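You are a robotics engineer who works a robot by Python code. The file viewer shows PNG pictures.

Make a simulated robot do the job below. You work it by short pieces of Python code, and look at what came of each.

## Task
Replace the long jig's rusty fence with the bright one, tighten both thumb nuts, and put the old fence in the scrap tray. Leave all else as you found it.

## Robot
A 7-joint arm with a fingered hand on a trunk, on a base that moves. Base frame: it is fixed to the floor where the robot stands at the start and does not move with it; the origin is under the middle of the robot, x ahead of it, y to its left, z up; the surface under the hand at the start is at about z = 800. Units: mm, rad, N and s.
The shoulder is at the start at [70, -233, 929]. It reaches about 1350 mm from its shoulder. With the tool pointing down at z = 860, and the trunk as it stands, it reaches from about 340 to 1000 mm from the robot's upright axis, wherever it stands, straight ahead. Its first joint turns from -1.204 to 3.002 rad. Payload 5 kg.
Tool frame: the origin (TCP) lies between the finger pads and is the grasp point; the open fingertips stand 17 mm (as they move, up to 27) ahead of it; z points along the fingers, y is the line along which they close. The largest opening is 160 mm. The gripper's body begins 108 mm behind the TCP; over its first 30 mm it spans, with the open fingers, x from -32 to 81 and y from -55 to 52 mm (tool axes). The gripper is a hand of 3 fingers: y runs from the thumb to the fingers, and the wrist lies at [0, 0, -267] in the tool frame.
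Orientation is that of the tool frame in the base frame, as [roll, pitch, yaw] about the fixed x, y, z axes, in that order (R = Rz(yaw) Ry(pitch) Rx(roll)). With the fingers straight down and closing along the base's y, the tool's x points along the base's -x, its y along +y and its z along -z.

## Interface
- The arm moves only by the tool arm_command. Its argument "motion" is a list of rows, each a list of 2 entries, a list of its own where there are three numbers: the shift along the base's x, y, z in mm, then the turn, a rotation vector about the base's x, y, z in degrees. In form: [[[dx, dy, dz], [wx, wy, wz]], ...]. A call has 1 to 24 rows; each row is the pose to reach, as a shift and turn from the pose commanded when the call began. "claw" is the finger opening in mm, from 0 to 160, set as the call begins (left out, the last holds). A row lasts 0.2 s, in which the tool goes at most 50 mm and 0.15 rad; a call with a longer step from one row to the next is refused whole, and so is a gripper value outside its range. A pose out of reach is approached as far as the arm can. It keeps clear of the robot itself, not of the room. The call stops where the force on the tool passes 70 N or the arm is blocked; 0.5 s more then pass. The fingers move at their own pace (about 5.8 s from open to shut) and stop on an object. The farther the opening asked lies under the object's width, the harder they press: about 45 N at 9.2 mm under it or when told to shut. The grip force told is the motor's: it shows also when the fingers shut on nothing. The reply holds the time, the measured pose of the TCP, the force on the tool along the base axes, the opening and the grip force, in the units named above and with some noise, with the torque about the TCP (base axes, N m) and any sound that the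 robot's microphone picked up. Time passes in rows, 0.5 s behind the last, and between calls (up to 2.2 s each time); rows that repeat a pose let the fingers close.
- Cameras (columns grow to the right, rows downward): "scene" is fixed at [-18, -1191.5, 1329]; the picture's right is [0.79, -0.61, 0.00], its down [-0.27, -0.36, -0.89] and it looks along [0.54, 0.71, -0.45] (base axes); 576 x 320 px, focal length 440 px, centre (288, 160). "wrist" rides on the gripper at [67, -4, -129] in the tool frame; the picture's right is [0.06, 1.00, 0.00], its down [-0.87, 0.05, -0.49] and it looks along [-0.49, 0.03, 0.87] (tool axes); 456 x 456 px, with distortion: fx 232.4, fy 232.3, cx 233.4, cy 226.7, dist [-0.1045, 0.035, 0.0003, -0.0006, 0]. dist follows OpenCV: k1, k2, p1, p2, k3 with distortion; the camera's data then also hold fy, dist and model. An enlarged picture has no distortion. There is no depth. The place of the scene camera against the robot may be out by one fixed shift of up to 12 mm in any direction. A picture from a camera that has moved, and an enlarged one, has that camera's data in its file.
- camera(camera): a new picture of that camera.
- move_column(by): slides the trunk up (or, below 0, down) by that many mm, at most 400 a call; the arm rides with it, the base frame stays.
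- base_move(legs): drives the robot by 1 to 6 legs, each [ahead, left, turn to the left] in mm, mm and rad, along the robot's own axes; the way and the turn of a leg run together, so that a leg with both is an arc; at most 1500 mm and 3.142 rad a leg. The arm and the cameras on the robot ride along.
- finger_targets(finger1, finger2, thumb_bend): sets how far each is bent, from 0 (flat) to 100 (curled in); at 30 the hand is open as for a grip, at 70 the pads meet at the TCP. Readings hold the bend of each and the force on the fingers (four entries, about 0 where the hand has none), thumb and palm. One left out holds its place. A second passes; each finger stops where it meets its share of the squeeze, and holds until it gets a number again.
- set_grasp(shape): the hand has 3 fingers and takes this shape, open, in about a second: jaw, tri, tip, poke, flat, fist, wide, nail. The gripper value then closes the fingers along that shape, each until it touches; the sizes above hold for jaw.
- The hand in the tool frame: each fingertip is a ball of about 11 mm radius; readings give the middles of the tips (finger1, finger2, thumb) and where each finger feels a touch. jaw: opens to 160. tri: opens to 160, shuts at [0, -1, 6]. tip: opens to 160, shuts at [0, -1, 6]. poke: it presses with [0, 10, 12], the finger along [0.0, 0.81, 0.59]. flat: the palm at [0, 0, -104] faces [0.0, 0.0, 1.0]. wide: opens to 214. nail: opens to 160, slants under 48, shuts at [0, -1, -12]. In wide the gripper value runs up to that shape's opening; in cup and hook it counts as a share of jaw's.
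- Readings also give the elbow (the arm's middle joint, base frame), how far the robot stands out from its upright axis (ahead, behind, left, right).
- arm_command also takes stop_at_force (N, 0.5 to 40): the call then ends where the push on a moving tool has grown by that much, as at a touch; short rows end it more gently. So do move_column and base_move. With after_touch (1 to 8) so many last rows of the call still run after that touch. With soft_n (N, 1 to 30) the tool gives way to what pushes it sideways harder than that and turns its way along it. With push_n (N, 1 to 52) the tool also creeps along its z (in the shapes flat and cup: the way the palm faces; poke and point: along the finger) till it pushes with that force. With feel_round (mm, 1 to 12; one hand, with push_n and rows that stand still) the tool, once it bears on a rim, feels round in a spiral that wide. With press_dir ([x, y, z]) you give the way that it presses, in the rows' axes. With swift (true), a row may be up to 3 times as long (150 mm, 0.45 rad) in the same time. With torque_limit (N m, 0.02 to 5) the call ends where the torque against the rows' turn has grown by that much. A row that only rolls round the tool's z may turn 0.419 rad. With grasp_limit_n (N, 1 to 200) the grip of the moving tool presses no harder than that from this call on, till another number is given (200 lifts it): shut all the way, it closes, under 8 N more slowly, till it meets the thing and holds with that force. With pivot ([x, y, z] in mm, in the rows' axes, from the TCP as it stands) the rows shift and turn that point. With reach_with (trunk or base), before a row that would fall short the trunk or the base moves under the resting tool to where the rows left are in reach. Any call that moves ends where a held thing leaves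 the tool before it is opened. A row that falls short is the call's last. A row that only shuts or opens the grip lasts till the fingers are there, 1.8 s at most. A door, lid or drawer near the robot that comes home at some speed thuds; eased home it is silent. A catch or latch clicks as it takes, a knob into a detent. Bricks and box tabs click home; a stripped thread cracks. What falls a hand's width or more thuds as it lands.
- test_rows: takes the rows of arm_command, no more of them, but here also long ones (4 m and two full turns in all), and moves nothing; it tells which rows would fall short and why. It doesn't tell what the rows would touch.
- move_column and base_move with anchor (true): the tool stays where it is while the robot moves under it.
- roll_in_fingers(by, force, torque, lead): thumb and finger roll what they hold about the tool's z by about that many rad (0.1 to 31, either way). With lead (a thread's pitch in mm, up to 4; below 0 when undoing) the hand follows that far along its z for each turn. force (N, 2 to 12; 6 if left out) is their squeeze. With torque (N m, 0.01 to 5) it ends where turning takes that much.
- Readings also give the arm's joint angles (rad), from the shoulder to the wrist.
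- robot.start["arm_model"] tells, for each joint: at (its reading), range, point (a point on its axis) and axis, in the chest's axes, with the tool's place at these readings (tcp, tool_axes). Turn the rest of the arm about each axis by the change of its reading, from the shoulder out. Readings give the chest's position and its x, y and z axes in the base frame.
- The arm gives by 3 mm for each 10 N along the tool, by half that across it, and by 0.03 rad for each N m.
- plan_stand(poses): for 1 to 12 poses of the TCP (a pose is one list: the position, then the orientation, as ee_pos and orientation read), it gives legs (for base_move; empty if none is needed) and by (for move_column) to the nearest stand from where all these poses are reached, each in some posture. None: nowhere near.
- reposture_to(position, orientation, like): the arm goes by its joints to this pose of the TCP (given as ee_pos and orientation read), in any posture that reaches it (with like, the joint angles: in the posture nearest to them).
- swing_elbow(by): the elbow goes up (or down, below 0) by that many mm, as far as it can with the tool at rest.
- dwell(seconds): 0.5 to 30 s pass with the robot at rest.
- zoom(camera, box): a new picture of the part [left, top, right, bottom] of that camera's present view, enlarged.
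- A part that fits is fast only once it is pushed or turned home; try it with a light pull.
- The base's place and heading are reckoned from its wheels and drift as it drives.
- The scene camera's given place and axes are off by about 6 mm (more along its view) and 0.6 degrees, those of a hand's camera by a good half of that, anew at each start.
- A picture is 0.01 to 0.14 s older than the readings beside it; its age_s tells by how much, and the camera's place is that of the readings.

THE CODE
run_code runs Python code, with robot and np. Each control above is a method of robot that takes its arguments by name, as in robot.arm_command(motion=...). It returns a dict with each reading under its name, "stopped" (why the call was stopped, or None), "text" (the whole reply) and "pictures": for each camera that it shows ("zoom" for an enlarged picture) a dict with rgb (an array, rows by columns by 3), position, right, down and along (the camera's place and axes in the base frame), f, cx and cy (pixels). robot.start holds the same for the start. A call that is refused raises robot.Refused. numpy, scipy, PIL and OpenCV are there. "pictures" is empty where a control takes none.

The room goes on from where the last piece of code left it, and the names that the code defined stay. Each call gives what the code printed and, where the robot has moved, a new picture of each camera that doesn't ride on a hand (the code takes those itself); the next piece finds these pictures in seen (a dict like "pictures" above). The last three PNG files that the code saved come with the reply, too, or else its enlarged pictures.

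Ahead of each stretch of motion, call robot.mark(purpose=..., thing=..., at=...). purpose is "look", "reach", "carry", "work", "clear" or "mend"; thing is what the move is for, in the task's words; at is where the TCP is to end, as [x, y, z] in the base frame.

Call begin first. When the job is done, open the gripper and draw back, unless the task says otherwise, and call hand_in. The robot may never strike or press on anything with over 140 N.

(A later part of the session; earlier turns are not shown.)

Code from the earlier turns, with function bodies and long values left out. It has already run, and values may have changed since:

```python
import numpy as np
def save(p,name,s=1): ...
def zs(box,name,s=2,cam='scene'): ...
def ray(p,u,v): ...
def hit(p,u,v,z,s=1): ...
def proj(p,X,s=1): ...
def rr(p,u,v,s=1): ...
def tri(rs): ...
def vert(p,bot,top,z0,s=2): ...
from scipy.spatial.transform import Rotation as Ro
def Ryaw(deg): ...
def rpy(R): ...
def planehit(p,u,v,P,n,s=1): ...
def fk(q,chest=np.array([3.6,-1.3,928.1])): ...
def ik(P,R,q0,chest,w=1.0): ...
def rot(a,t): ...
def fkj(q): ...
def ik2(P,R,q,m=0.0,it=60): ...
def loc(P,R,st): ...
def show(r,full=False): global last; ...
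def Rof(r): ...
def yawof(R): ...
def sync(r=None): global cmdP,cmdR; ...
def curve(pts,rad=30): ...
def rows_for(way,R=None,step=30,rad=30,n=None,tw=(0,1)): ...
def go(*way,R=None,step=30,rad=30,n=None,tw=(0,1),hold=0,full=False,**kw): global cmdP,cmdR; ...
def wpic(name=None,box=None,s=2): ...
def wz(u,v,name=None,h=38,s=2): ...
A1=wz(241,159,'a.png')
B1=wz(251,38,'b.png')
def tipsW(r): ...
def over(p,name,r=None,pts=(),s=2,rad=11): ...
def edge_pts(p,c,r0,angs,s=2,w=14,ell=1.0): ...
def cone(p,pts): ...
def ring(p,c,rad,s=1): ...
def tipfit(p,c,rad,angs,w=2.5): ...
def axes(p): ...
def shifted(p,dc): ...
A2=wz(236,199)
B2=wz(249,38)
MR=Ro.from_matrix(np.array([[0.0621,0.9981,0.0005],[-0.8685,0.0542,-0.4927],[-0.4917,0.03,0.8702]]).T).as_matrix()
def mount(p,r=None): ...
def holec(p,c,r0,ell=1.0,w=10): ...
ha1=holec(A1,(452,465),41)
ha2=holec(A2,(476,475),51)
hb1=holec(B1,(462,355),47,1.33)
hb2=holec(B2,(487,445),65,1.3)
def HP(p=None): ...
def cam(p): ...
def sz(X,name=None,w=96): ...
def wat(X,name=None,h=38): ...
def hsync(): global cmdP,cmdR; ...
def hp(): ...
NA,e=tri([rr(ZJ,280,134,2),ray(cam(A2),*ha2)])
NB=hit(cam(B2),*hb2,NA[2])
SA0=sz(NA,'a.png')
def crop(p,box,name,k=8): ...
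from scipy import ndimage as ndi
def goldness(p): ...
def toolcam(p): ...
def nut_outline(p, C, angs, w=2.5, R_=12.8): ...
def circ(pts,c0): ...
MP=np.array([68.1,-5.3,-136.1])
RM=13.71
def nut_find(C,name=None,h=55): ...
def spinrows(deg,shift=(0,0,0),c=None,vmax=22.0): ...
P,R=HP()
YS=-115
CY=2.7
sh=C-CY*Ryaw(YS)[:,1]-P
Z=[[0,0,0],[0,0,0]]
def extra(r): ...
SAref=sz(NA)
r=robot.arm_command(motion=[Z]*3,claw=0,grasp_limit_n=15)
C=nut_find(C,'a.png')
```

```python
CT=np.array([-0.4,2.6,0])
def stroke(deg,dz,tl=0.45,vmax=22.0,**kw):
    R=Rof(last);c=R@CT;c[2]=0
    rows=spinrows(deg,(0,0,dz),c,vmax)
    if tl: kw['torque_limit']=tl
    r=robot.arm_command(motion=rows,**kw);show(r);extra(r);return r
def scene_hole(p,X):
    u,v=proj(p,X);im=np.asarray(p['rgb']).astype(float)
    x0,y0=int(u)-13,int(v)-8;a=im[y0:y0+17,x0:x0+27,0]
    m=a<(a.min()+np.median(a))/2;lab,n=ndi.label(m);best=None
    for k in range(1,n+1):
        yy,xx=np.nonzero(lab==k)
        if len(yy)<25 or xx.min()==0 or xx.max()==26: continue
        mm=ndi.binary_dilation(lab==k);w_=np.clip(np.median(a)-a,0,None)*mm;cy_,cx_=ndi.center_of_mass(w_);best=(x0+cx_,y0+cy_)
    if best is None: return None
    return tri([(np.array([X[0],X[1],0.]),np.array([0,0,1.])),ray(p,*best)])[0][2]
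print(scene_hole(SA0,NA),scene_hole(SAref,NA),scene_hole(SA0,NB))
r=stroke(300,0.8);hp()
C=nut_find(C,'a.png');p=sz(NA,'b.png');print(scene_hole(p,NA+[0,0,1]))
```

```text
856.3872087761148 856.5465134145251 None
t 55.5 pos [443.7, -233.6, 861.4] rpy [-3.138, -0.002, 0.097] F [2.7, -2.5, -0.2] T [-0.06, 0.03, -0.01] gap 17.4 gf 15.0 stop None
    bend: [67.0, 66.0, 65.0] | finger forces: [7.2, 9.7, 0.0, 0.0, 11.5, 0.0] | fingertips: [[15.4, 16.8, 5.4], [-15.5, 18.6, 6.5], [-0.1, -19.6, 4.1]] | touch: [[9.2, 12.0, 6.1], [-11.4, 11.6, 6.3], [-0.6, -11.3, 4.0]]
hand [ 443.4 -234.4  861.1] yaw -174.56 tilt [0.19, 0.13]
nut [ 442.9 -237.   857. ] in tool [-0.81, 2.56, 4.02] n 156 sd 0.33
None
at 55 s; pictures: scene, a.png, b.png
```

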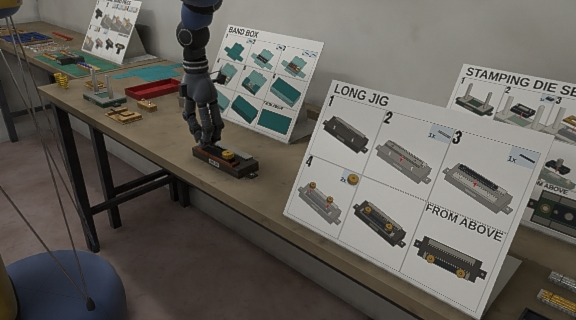

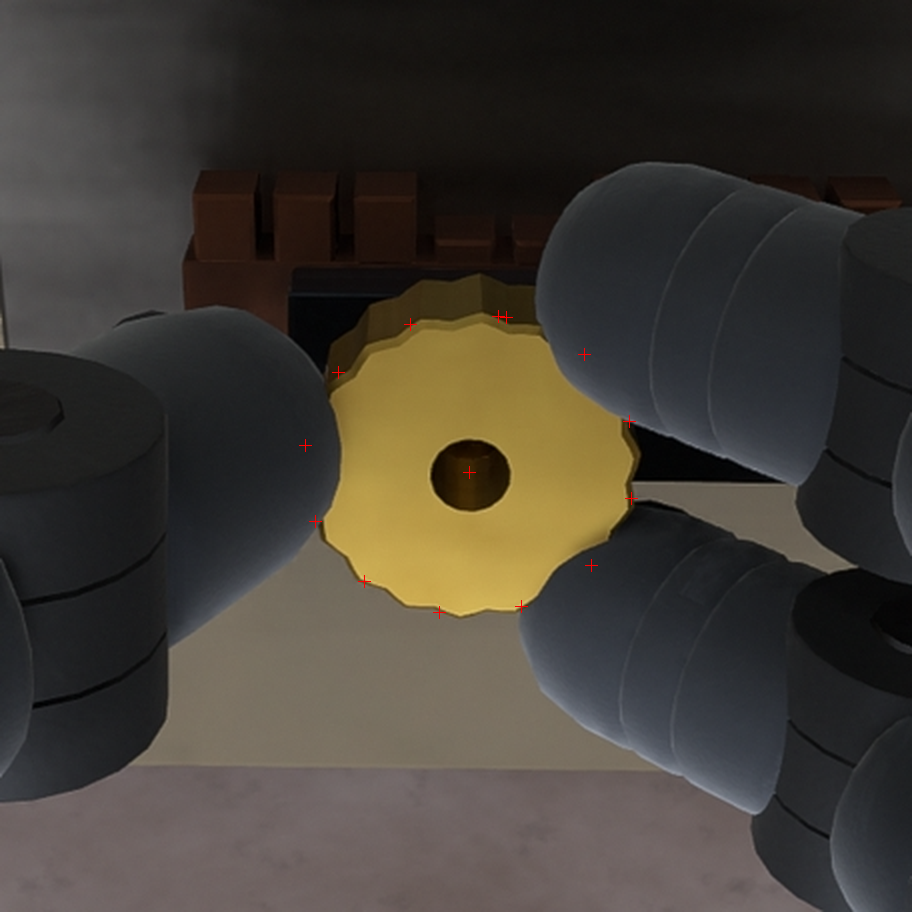

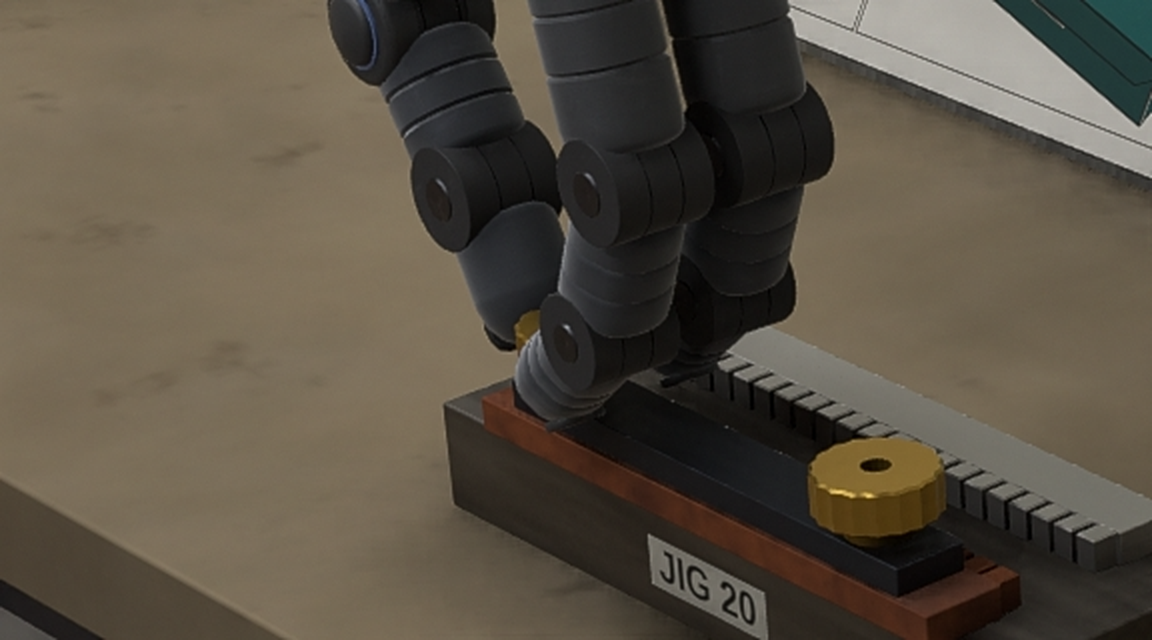

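```python
def windback(deg,shift=(0,0,0),claw=30):
    R=Rof(last);c=R@CT;c[2]=0
    r=robot.arm_command(motion=[Z]+spinrows(deg,shift,c,23),claw=claw);show(r);return r
r=windback(-300);hp()
C=nut_find(C,'a.png');p=sz(NA,'b.png');print(scene_hole(p,NA+[0,0,1]))
# stud top depth from the two early views
print(tri([rr(cam(A1),446,434,2),(hit(cam(A1),*ha1,856.4),np.array([0,0,1.]))]),tri([rr(cam(B2),475,503,2),(hit(cam(B2),*hb2,856.4),np.array([0,0,1.]))]))
```

```text
t 60.1 pos [440.9, -233.9, 860.8] rpy [-3.139, -0.002, 1.137] F [0.2, -0.6, -0.1] T [-0.01, -0.01, -0.02] gap 29.4 gf 0.0 stop None
hand [ 439.4 -234.5  862.5] yaw -115.06 tilt [-0.18, 0.26]
nut [ 441.8 -236.2  858.1] in tool [-0.58, 2.86, 4.43] n 201 sd 0.2
857.3992851231901
(array([ 444. , -236.9,  845.2]), [0.04, 0.04]) (array([ 458.3, -335.3,  846.5]), [0.02, 0.02])
at 60 s; pictures: scene, a.png, b.png
```

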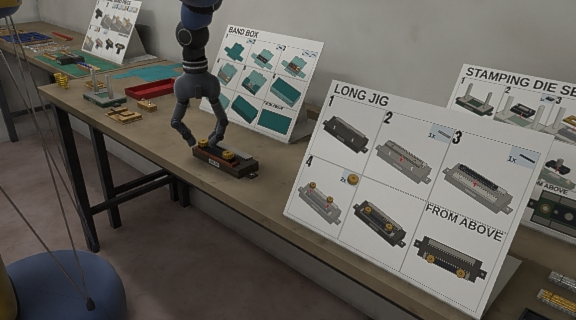

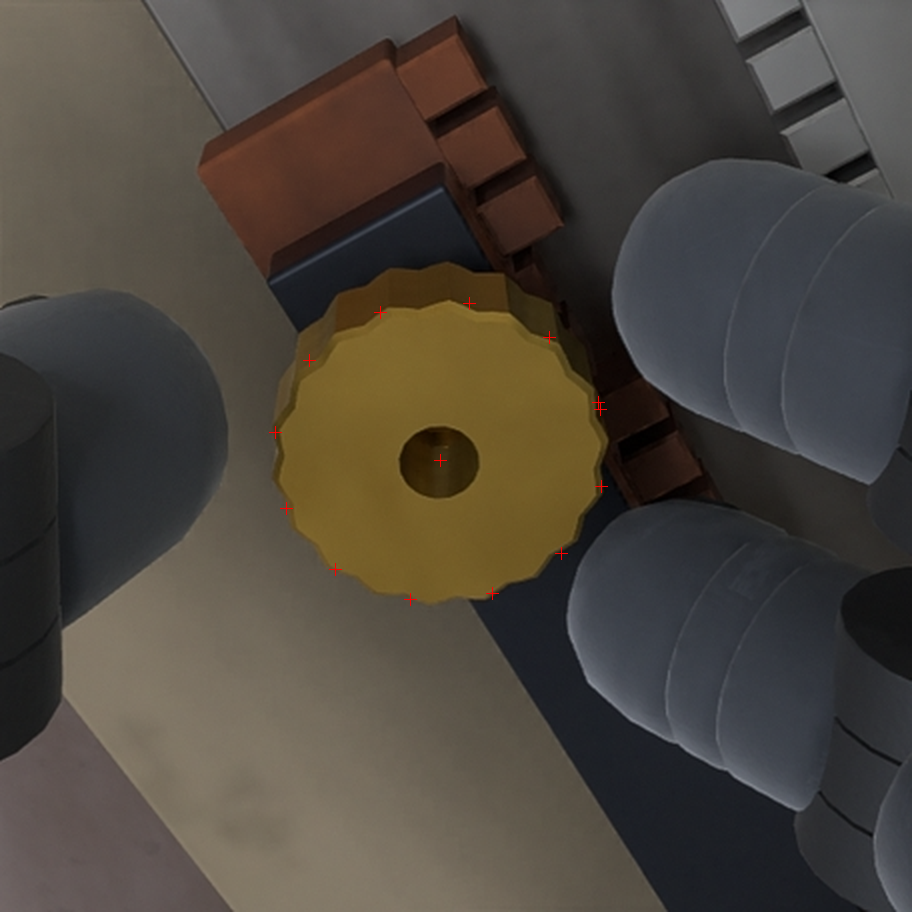

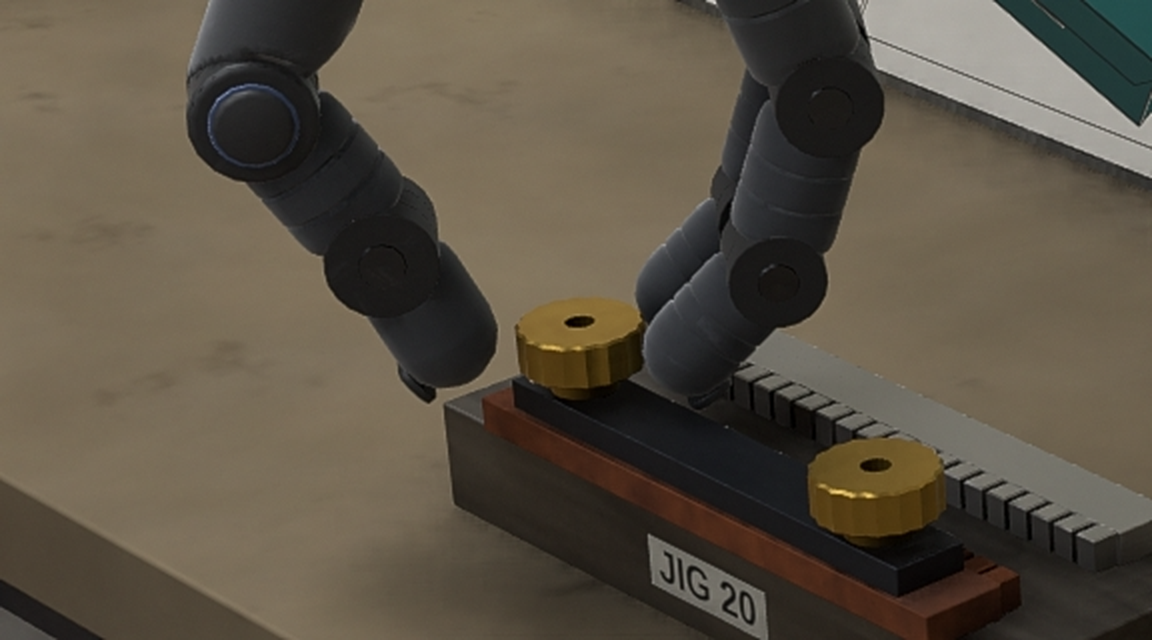

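```python
NA=np.array([442.85,-236.1,856.0])
cmdR=Ryaw(-115.0);cmdP=NA+[0,0,1.0]-cmdR@np.array([-0.55,2.9,4.1])
def arm(rows,**kw):
    global cmdP,cmdR
    r=robot.arm_command(motion=rows,**kw);show(r)
    if r['stopped'] or 'push_n' in kw or 'soft_n' in kw: sync(r);print('   (synced)')
    else:
        cmdP=cmdP+np.array(rows[-1][0]);cmdR=Ro.from_rotvec(rows[-1][1],degrees=True).as_matrix()@cmdR
    return r
def cvec():
    c=cmdR@CT;c[2]=0;return c
def grip(n=15,rows=2):
    r=arm([Z]*rows,claw=0,grasp_limit_n=n);extra(r);return r
def stroke(deg,dz,tl=None,vmax=23.0,hold=0,**kw):
    rows=spinrows(deg,(0,0,dz),cvec(),vmax);rows+=[rows[-1]]*hold
    if tl: kw['torque_limit']=tl
    r=arm(rows,**kw);extra(r);return r
def windback(deg,shift=(0,0,0),claw=30):
    return arm([Z]+spinrows(deg,shift,cvec(),23),claw=claw)
NAs=np.array([443.8,-236.2,856.4])
grip();stroke(300,0.83+0.8,hold=3);windback(-300,(0,0,-1.63))
p=sz(NAs);print('rise',scene_hole(p,NAs+[0,0,2])-856.39)
grip();stroke(300,0.83+0.8,hold=3)
C=nut_find(NA+[0,0,2.7],'a.png');p=sz(NAs,'b.png');print(cmdP)
```

```text
t 61.3 pos [440.7, -233.8, 860.4] rpy [-3.138, -0.003, 1.141] F [1.7, -0.5, -0.4] T [0.02, -0.04, 0.02] gap 16.2 gf 11.3 stop None
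    mean force: [0.51, 0.07, 0.07] | bend: [66.0, 66.0, 66.0] | finger forces: [4.2, 5.9, 0.0, 0.1, 9.2, 0.0] | fingertips: [[15.3, 17.7, 6.1], [-14.8, 19.1, 6.8], [-0.2, -19.6, 5.8]] | touch: [[8.4, 12.7, 6.1], [-11.0, 12.3, 7.0], [-0.4, -10.3, 4.6]]
t 65.1 pos [444.9, -233.9, 861.5] rpy [3.14, 0.002, 0.092] F [2.1, -0.8, 0.3] T [-0.06, 0.0, 0.0] gap 17.2 gf 14.9 stop None
    mean force: [2.16, -0.53, -0.39] | bend: [67.0, 66.0, 66.0] | finger forces: [7.3, 10.0, 0.0, 0.0, 13.9, 0.0] | fingertips: [[15.4, 17.1, 5.5], [-14.8, 18.6, 6.1], [0.2, -20.0, 4.7]] | touch: [[9.6, 11.7, 6.4], [-10.0, 12.1, 6.5], [-1.3, -11.1, 4.3]]
t 69.6 pos [441.5, -235.1, 861.6] rpy [-3.141, -0.002, 1.139] F [-0.8, 0.0, -0.2] T [0.02, 0.0, -0.03] gap 31.2 gf 0.1 stop None
rise 1.858099116143876
t 71.3 pos [440.8, -235.3, 860.6] rpy [-3.139, -0.002, 1.14] F [-0.6, 0.5, 0.2] T [0.0, 0.0, 0.0] gap 19.7 gf 11.9 stop None
    mean force: [0.3, 0.1, 0.0] | bend: [66.0, 66.0, 65.0] | finger forces: [3.5, 5.0, 0.0, 0.0, 8.4, 0.0] | fingertips: [[14.8, 19.6, 4.7], [-14.6, 18.7, 5.9], [0.0, -20.0, 4.3]] | touch: [[7.9, 14.0, 5.7], [-9.8, 12.5, 6.1], [-0.8, -10.8, 4.4]]
t 75.2 pos [444.1, -233.9, 861.3] rpy [-3.138, 0.003, 0.09] F [1.6, -1.2, -2.8] T [0.0, 0.0, 0.01] gap 18.8 gf 14.8 stop None
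    mean force: [1.86, -0.52, -1.75] | bend: [67.0, 66.0, 65.0] | finger forces: [6.3, 8.3, 0.0, 0.0, 11.6, 0.0] | fingertips: [[14.7, 18.3, 4.3], [-14.6, 18.7, 5.9], [0.0, -20.0, 4.3]] | touch: [[8.6, 12.2, 4.8], [-10.9, 12.2, 6.0], [-0.9, -10.9, 4.0]]
nut [ 443.  -236.5  858.8] in tool [-0.61, 2.96, 3.59] n 157 sd 0.35
[ 442.8 -233.2  862.7]
at 75 s; pictures: scene, a.png, b.png
```

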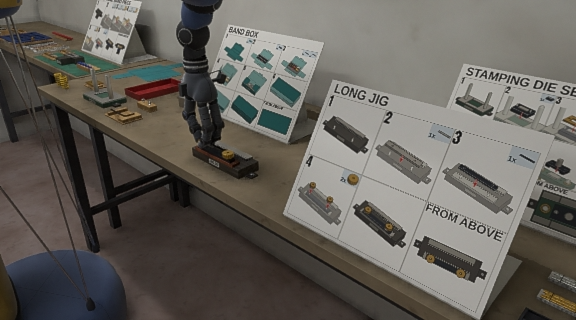

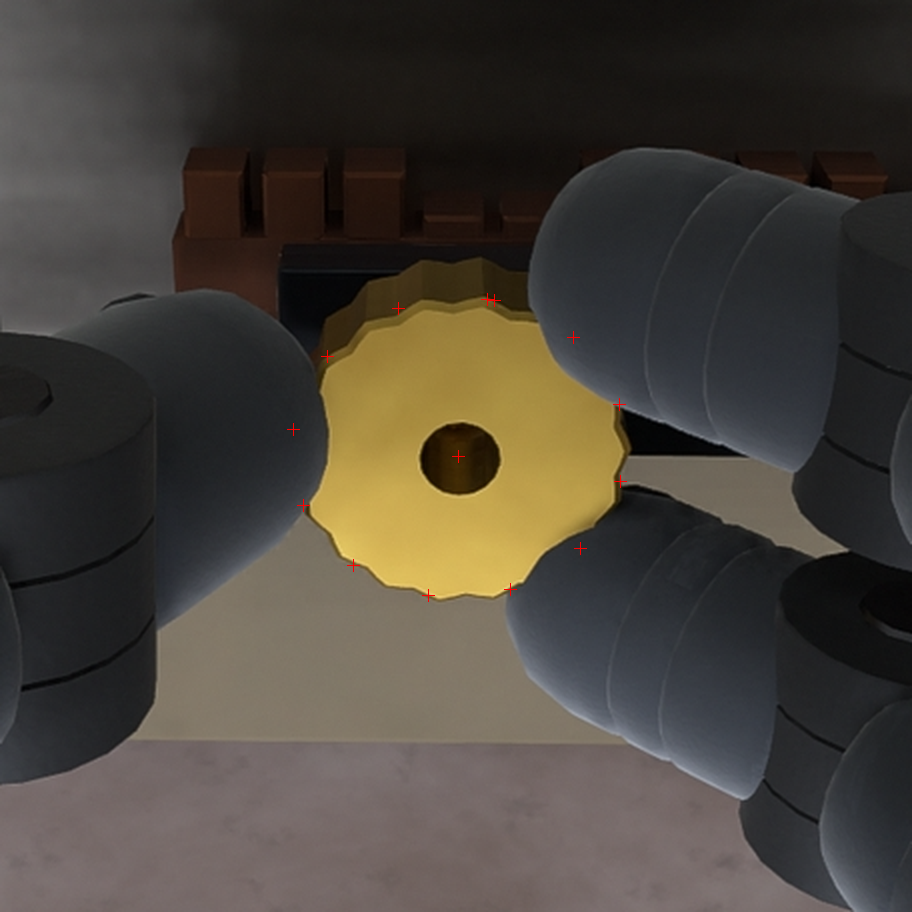

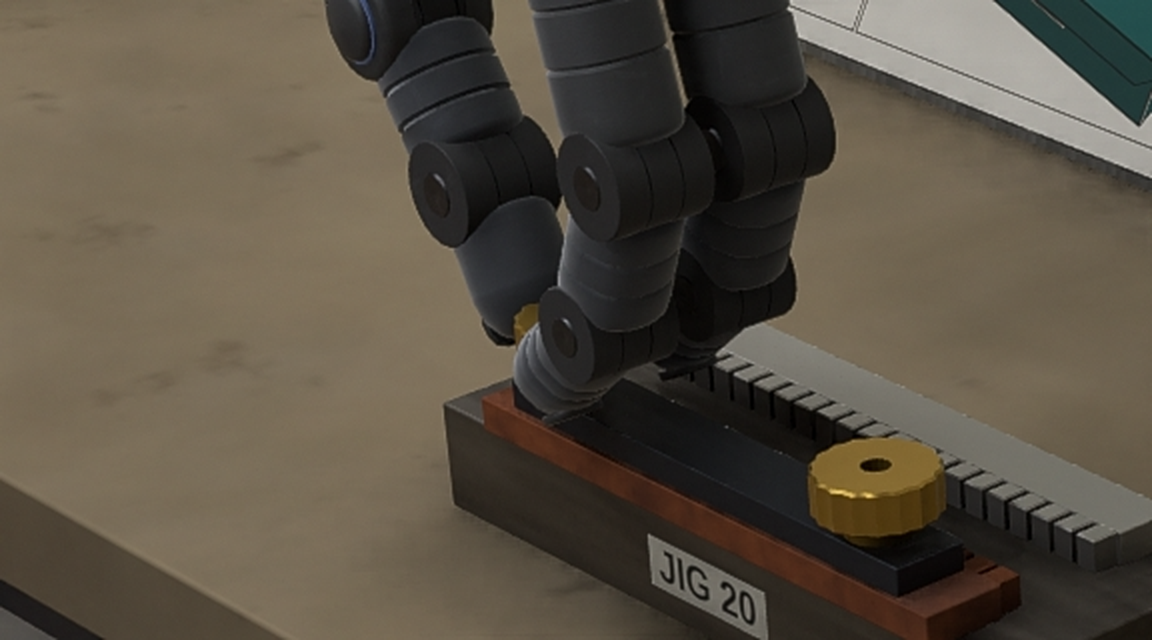

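```python
windback(-300,(0,0,-1.63))
p=sz(NAs,'c.png');print('rise',scene_hole(p,NAs+[0,0,2.7])-856.39)
grip();stroke(300,0.83+1.3,hold=3)
C=nut_find(NA+[0,0,3.5],'a.png');p=sz(NAs,'b.png');print(cmdP)
```

```text
t 79.7 pos [439.8, -235.5, 860.9] rpy [-3.135, -0.001, 1.139] F [0.2, 0.5, -0.4] T [-0.01, -0.02, 0.01] gap 30.5 gf 0.0 stop None
rise 2.659068003428956
t 81.4 pos [440.3, -235.4, 860.8] rpy [-3.139, -0.002, 1.142] F [-0.8, 0.1, 0.4] T [-0.05, -0.05, 0.01] gap 18.6 gf 12.8 stop None
    mean force: [0.53, 0.0, 0.08] | bend: [66.0, 66.0, 65.0] | finger forces: [4.3, 6.1, 0.0, 0.0, 9.6, 0.1] | fingertips: [[14.8, 18.2, 6.3], [-14.5, 19.1, 5.5], [-0.4, -20.6, 4.1]] | touch: [[8.7, 13.7, 6.0], [-9.7, 13.2, 6.0], [-0.8, -9.7, 4.1]]
t 85.3 pos [443.7, -234.6, 861.4] rpy [3.141, 0.0, 0.092] F [1.7, 0.3, -0.7] T [-0.05, 0.01, -0.01] gap 16.5 gf 15.5 stop None
    mean force: [1.22, -0.47, -0.46] | bend: [67.0, 66.0, 66.0] | finger forces: [6.6, 8.5, 0.0, 0.0, 12.8, 0.0] | fingertips: [[14.8, 18.2, 6.3], [-14.5, 19.1, 5.5], [-0.4, -20.6, 4.1]] | touch: [[8.2, 11.7, 6.3], [-10.1, 12.3, 6.3], [-2.3, -10.7, 3.2]]
nut [ 442.5 -236.6  859.3] in tool [-0.44, 2.88, 2.61] n 179 sd 0.41
[ 442.8 -233.2  863.2]
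at 85 s; pictures: scene, c.png, a.png, b.png
```

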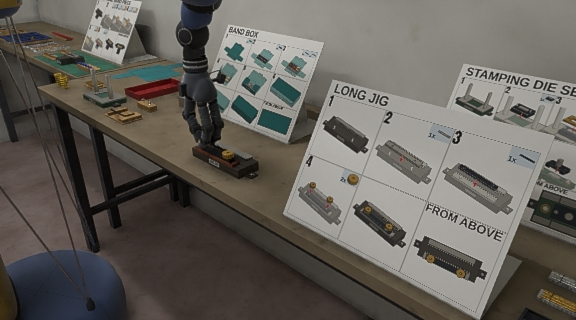

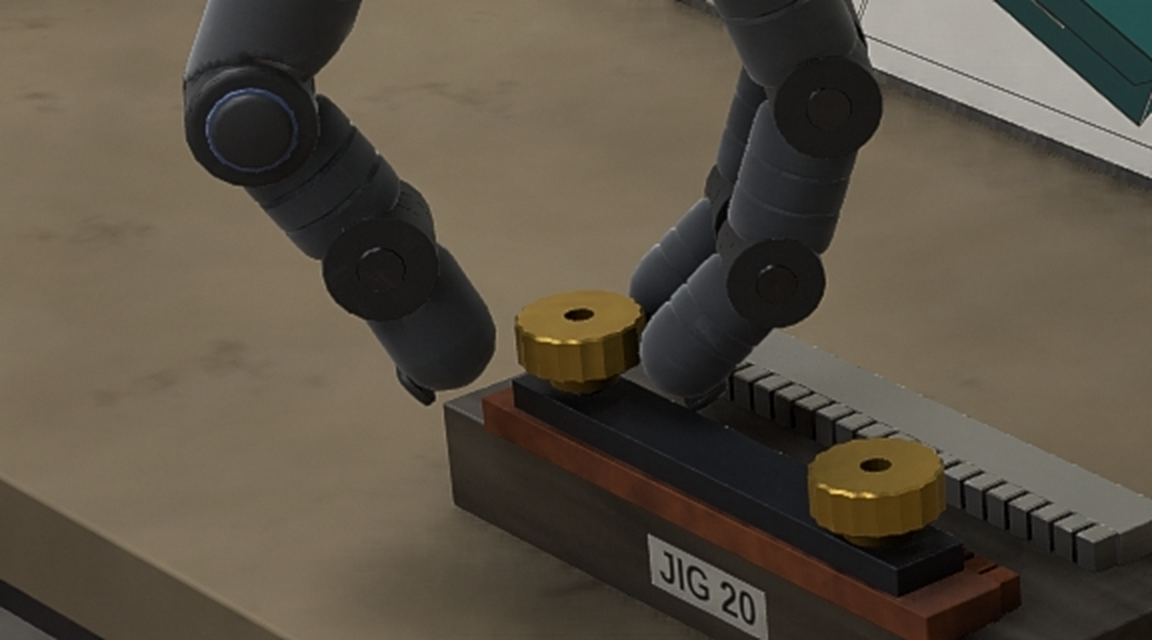

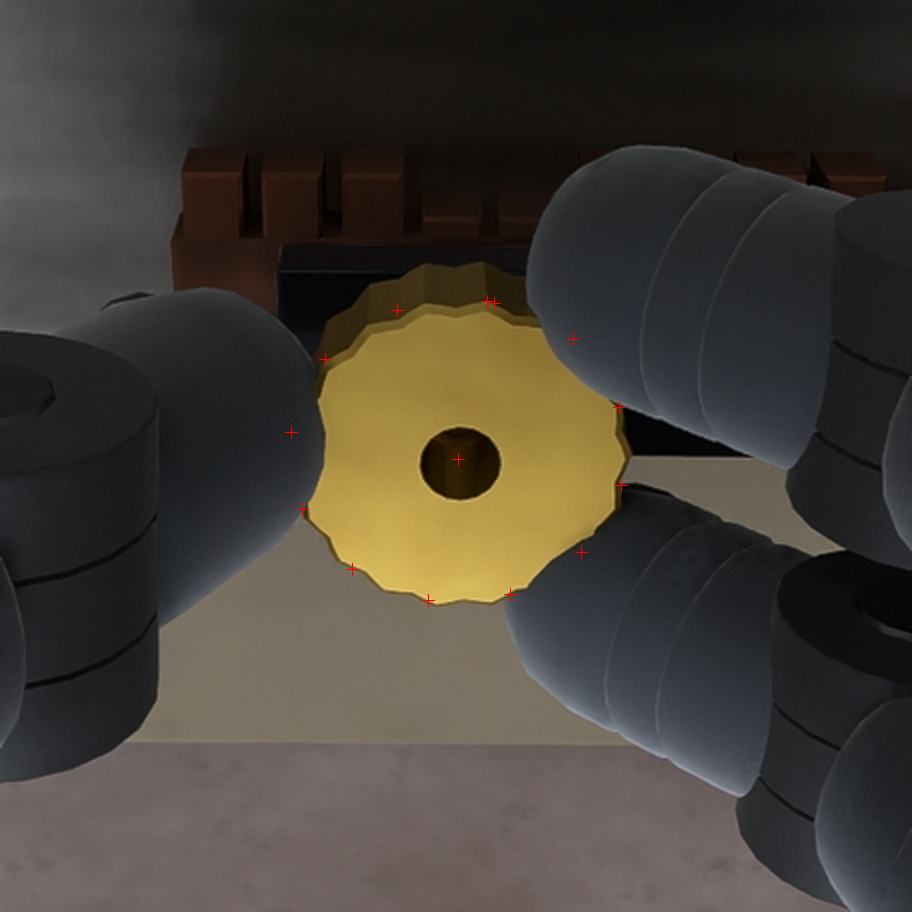

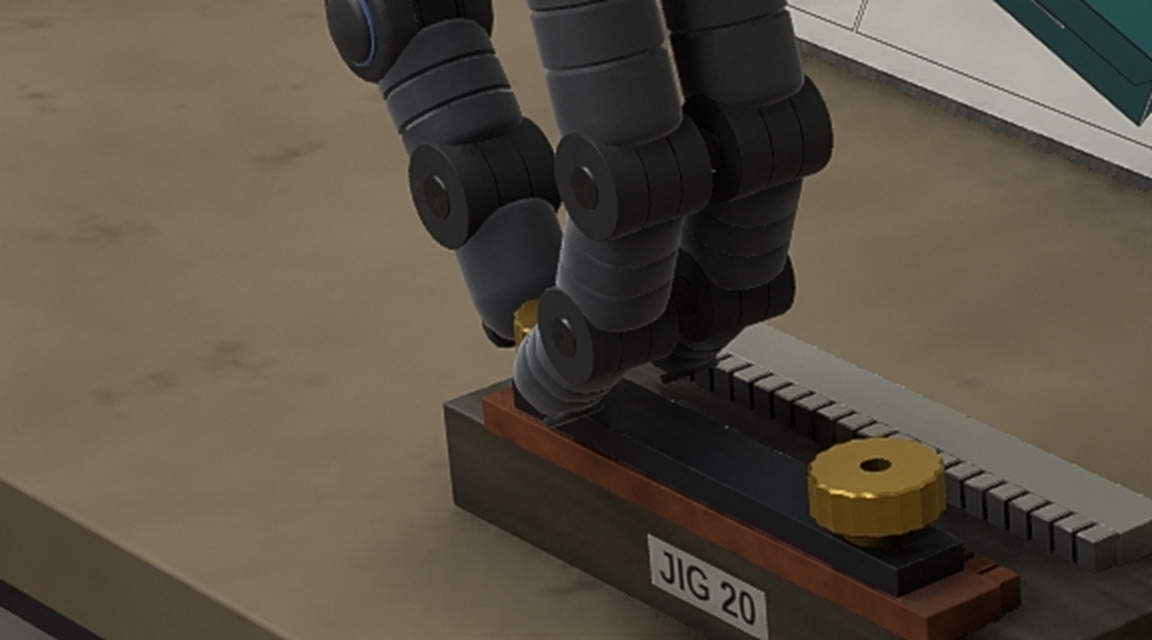

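```python
def lin(d,n=2,hold=3,**kw):
    d=np.array(d,float);rows=[[(d*(k+1)/n).tolist(),[0,0,0]] for k in range(n)];rows+=[rows[-1]]*hold
    r=arm(rows,**kw);extra(r);return r
r=lin([0,0,2]);p=sz(NAs,'b.png')
```

```text
t 86.4 pos [443.0, -233.5, 862.4] rpy [-3.141, -0.001, 0.09] F [0.3, 1.1, -5.1] T [0.01, -0.01, 0.02] gap 16.4 gf 15.0 stop None
    mean force: [0.71, 1.82, -4.74] | bend: [67.0, 66.0, 66.0] | finger forces: [5.5, 7.8, 0.0, 0.0, 13.1, 0.0] | fingertips: [[14.8, 18.2, 6.3], [-14.5, 19.1, 5.5], [-0.4, -20.6, 4.1]] | touch: [[9.4, 11.5, 5.8], [-10.1, 12.5, 5.9], [-2.3, -11.0, 3.7]]
at 86 s; pictures: scene, b.png
```

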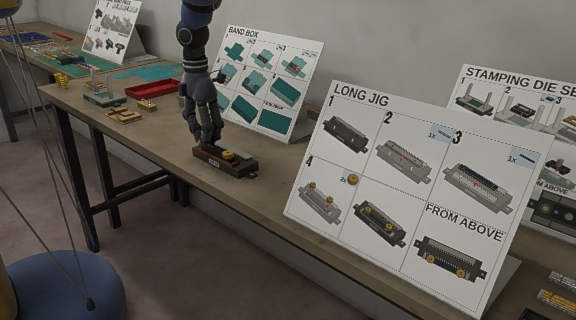

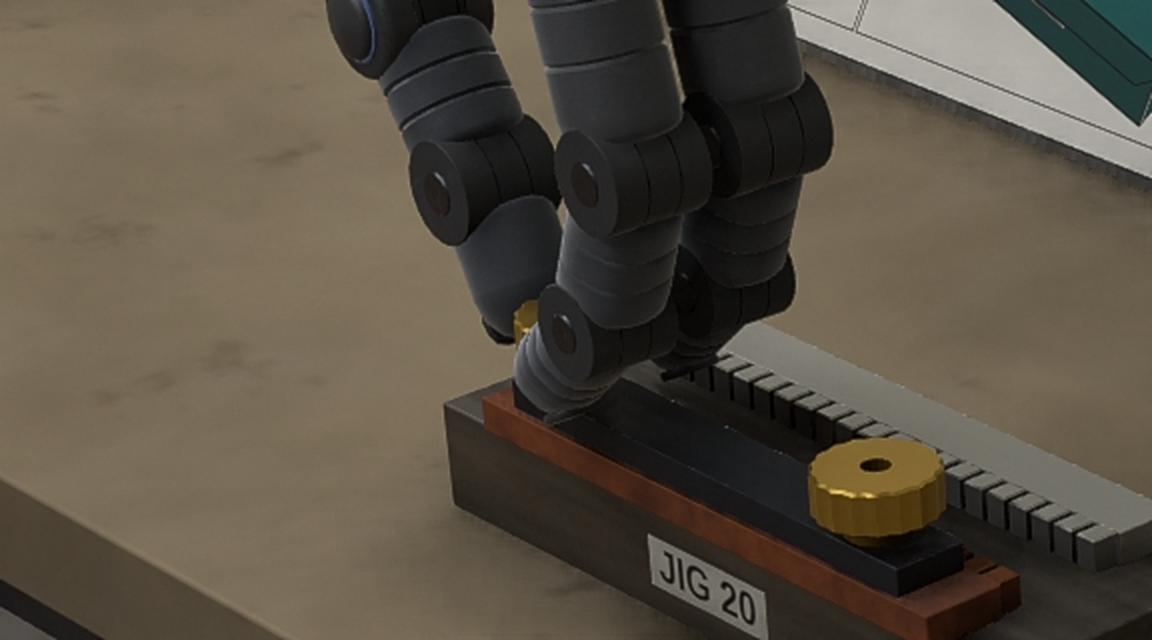

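```python
windback(-300,(0,0,-4.13))
p=sz(NAs,'c.png');print('rise',scene_hole(p,NAs+[0,0,3.5])-856.39)
grip();stroke(300,0.83+2.4,hold=3)
C=nut_find(NA+[0,0,4.5],'a.png');p=sz(NAs,'b.png');print(cmdP)
```

```text
t 91.9 pos [440.1, -234.1, 860.1] rpy [-3.136, -0.005, 1.138] F [-0.2, 0.0, 0.2] T [-0.01, -0.03, 0.02] gap 30.3 gf 0.0 stop None
rise 3.4548083892774457
t 93.2 pos [440.0, -234.4, 860.1] rpy [-3.138, -0.005, 1.138] F [0.1, 0.8, -0.1] T [0.0, -0.02, -0.03] gap 16.7 gf 14.9 stop None
    mean force: [-0.21, -0.04, 0.16] | bend: [67.0, 66.0, 66.0] | finger forces: [5.7, 7.8, 0.0, 0.1, 13.3, 0.1] | fingertips: [[15.3, 16.1, 5.6], [-14.2, 19.5, 6.2], [-0.1, -20.5, 4.2]] | touch: [[9.4, 12.3, 5.6], [-10.1, 12.0, 5.9], [-1.0, -11.4, 3.7]]
t 97.3 pos [443.1, -234.3, 864.7] rpy [-3.139, -0.002, 0.091] F [-1.0, 0.0, -1.0] T [-0.02, -0.01, -0.02] gap 16.3 gf 15.1 stop None
    mean force: [0.24, -0.02, -0.51] | bend: [67.0, 66.0, 66.0] | finger forces: [6.4, 9.1, 0.0, 0.0, 13.7, 0.1] | fingertips: [[15.3, 16.1, 5.6], [-14.2, 19.5, 6.2], [-0.1, -20.5, 4.2]] | touch: [[9.4, 12.0, 5.8], [-10.5, 13.2, 6.4], [0.0, -10.9, 5.2]]
nut [ 442.8 -235.3  862.2] in tool [-1.34, 3.01, 2.28] n 185 sd 0.32
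[ 442.8 -233.2  864.3]
at 97 s; pictures: scene, c.png, a.png, b.png
```

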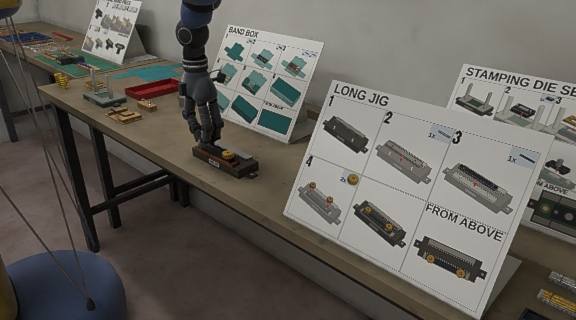

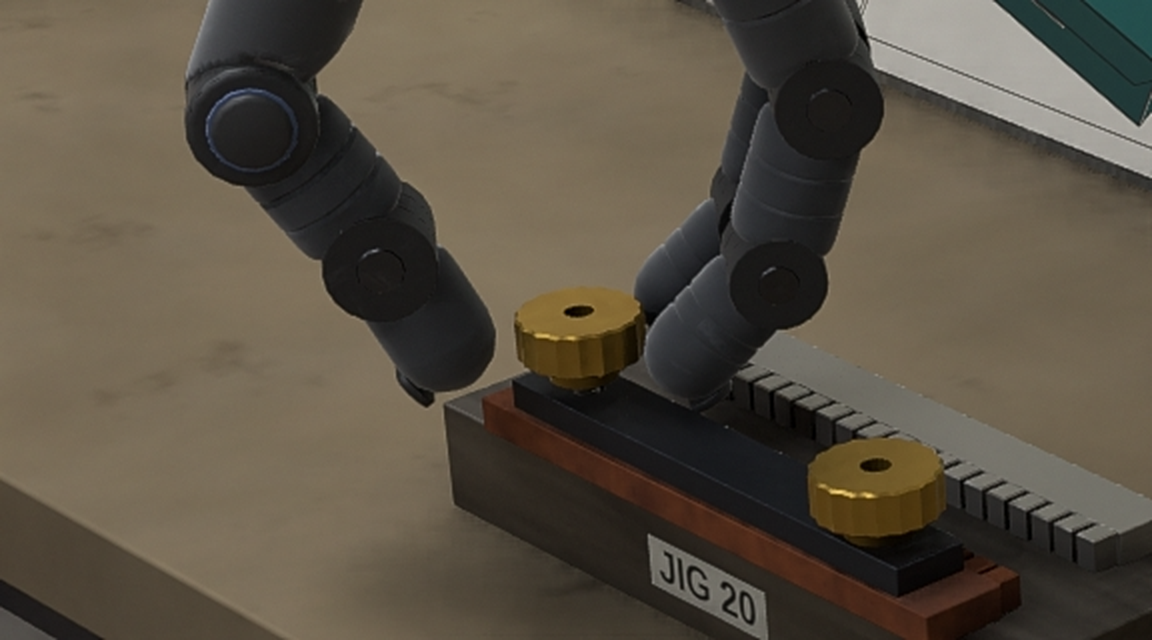

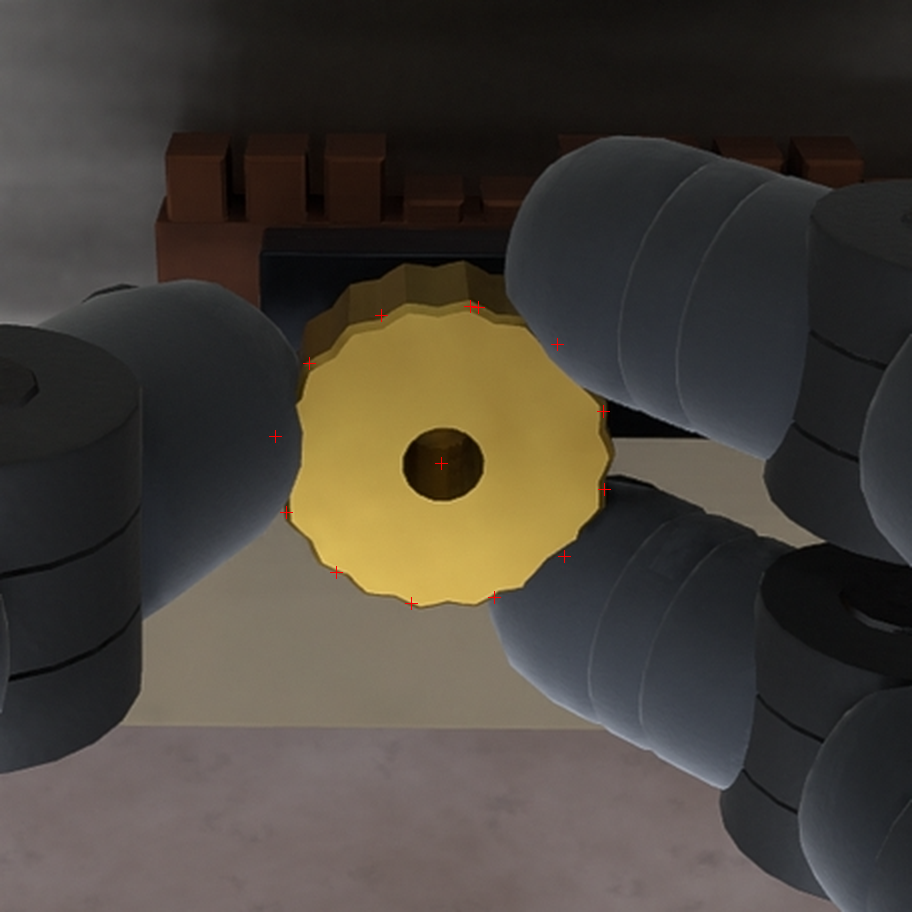

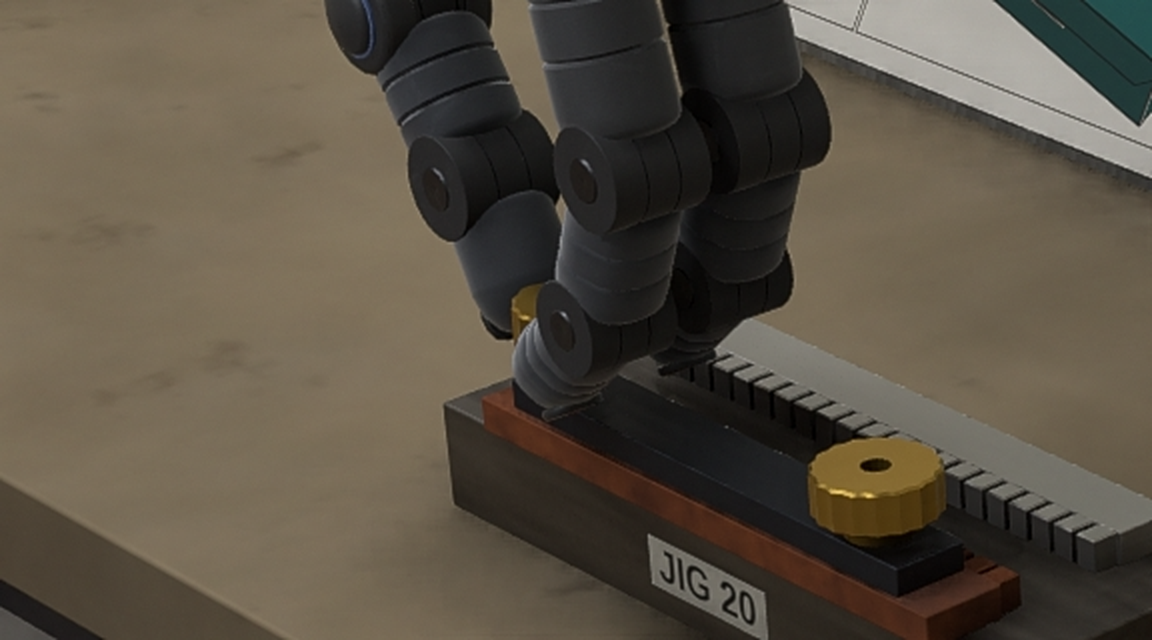

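```python
def go(*way,R=None,step=30,rad=30,n=None,tw=(0,1),hold=0,pre=0,**kw):
    rows,P,R=rows_for(way,R,step,rad,n,tw)
    rows=[Z]*pre+rows+[rows[-1]]*hold
    r=arm(rows,**kw)
    if hold or r['stopped'] or 'sound' in r['text'] or 'heard' in r['text']: extra(r)
    return r
def down(d,f=3,step=2.5,**kw):
    global cmdP,cmdR
    n=int(np.ceil(d/step));P0,R0=cmdP.copy(),cmdR.copy()
    r=arm([[[0,0,-d*(k+1)/n],[0,0,0]] for k in range(n)],stop_at_force=f,**kw);extra(r)
    cmdP[:2]=P0[:2];cmdR=R0
    return r
dAB=hit(cam(B2),*hb2,856.4)-hit(cam(A2),*ha2,856.4);dAB1=hit(cam(B1),*hb1,856.4)-hit(cam(A1),*ha1,856.4)
print(np.linalg.norm(dAB),np.degrees(np.arctan2(dAB[0],-dAB[1])),np.linalg.norm(dAB1),np.degrees(np.arctan2(dAB1[0],-dAB1[1])))
TH=8.5;YJ=90+TH
U=np.array([-np.sin(np.radians(TH)),np.cos(np.radians(TH)),0]);V=np.array([U[1],-U[0],0])
NB=NA-100*U;M=(NA+NB)/2
def J(u,v,z): X=M+u*U+v*V;X[2]=z;return X
PA=J(50,135,821)
robot.mark(purpose='carry',thing='left thumb nut: set aside on the bench',at=PA.tolist())
r=go(cmdP+[0,0,22],PA+[0,0,62],PA+[0,0,7],R=Ryaw(70),step=22,rad=35,tw=(0.05,0.97))
r=down(12,2.5,2)
sz(PA,'b.png',w=130);wpic('a.png')
```

```text
100.32134023353248 8.509497915174064 99.27643887741634 8.577749201427542
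t 102.2 pos [577.4, -217.2, 827.5] rpy [-3.139, 0.001, -1.917] F [-0.3, 0.1, 0.6] T [-0.04, 0.03, 0.03] gap 16.3 gf 14.9 stop None
t 104.0 pos [576.7, -217.3, 819.3] rpy [3.14, 0.001, -1.915] F [-1.6, -0.6, 0.1] T [-0.04, 0.02, 0.01] gap 16.3 gf 14.8 stop stopped in row 6: the force on the tool changed by as much as was asked; the commanded pose now lies on the row's line, as far along as the tool got
   (synced)
    bend: [67.0, 66.0, 66.0] | finger forces: [6.4, 9.5, 0.0, 0.0, 14.0, 0.0] | fingertips: [[15.3, 16.1, 5.6], [-14.2, 19.5, 6.2], [-0.1, -20.5, 4.2]] | touch: [[9.0, 12.1, 5.6], [-9.2, 13.1, 6.8], [-0.8, -11.1, 5.1]] | stopped in row 6: the force on the tool changed by as much as was asked; the commanded pose now lies on the row's line, as far along as the tool got
at 104 s; pictures: scene, b.png, a.png
```

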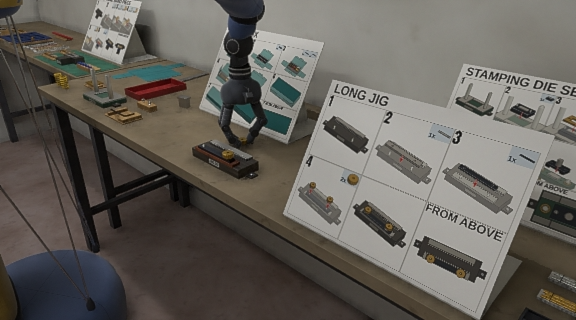

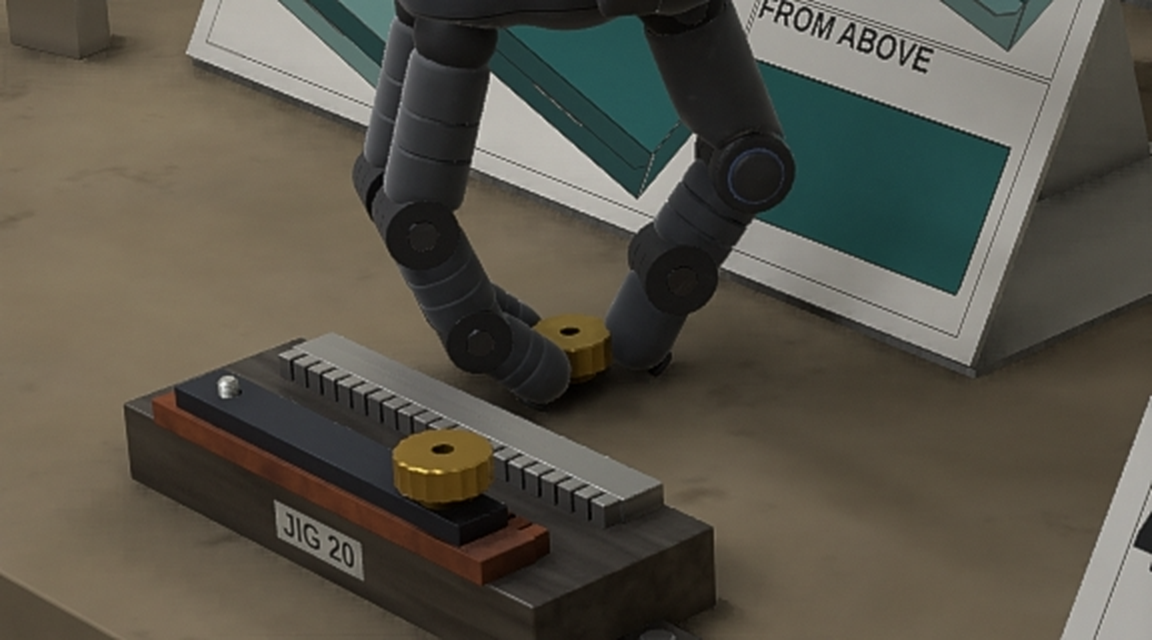

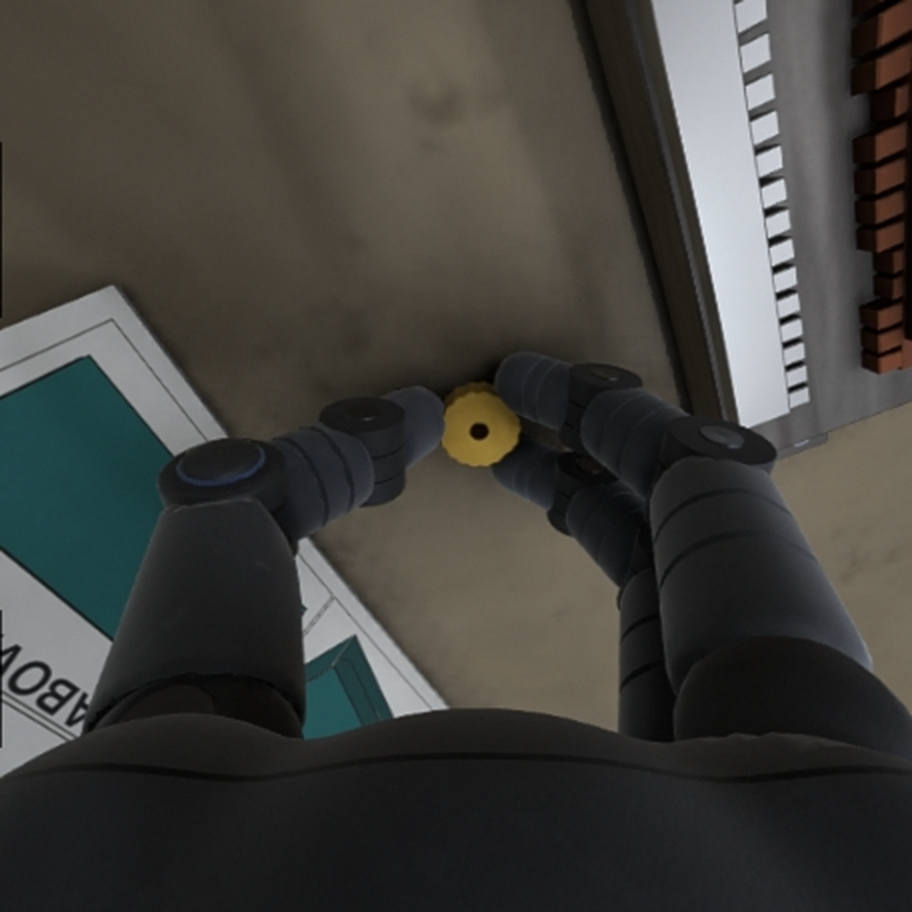

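```python
PA_set=(cmdP.copy(),cmdR.copy())
robot.mark(purpose='clear',thing='left thumb nut',at=(cmdP+[0,0,30]).tolist())
r=arm([Z,[[0,0,3],[0,0,0]],[[0,0,10],[0,0,-2]],[[0,0,20],[0,0,-8]],[[0,0,30],[0,0,-15]]],claw=34)
CA=nut_find(PA_set[0]+PA_set[1]@[-1.3,3,2.3],'c.png')
tB=NB-Ryaw(-115)@CT
robot.mark(purpose='reach',thing='right thumb nut of the long jig',at=(tB+[0,0,4]).tolist())
rows,_,_=rows_for([cmdP+[0,0,45],tB+[0,0,42],tB+[0,0,16]],Ryaw(-115),n=22,rad=35)
v=np.ones(22);v[0]=.6;v[-2]=.7;v[-1]=.25;f=np.cumsum(v)/v.sum()
for k in range(22): rows[k][1]=[0,0,float(-170*f[k])]
r=arm(rows);print(r['joint angles'],cmdP,yawof(cmdR))
def nut_tool(Cg,name=None):
    C=nut_find(Cg,name);P,R=HP();return R.T@(C-P)
ct=nut_tool(NB,'a.png');print(cmdP+cmdR@ct,NB);sz(NAs,'b.png')
```

```text
t 106.2 pos [576.4, -217.6, 848.9] rpy [-3.14, 0.004, -2.177] F [-0.7, -0.3, 1.0] T [0.04, -0.01, 0.01] gap 33.8 gf 0.1 stop None
nut [ 574.3 -214.7  816.5] in tool [-0.49, 2.81, 33.8] n 201 sd 0.2
t 111.2 pos [456.8, -333.7, 870.1] rpy [-3.135, -0.005, 1.14] F [-0.2, -0.4, 0.2] T [-0.01, -0.03, 0.0] gap 33.8 gf 0.1 stop None
[1.044, 1.515, -1.618, 1.96, -1.042, -0.236, 2.379] [ 455.4 -333.5  872. ] -115.00000000000003
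nut [ 457.5 -334.9  856.8] in tool [-0.06, 2.22, 15.04] n 201 sd 0.19
[ 457.4 -334.5  857. ] [ 457.6 -335.   856. ]
at 111 s; pictures: scene, c.png, a.png, b.png
```

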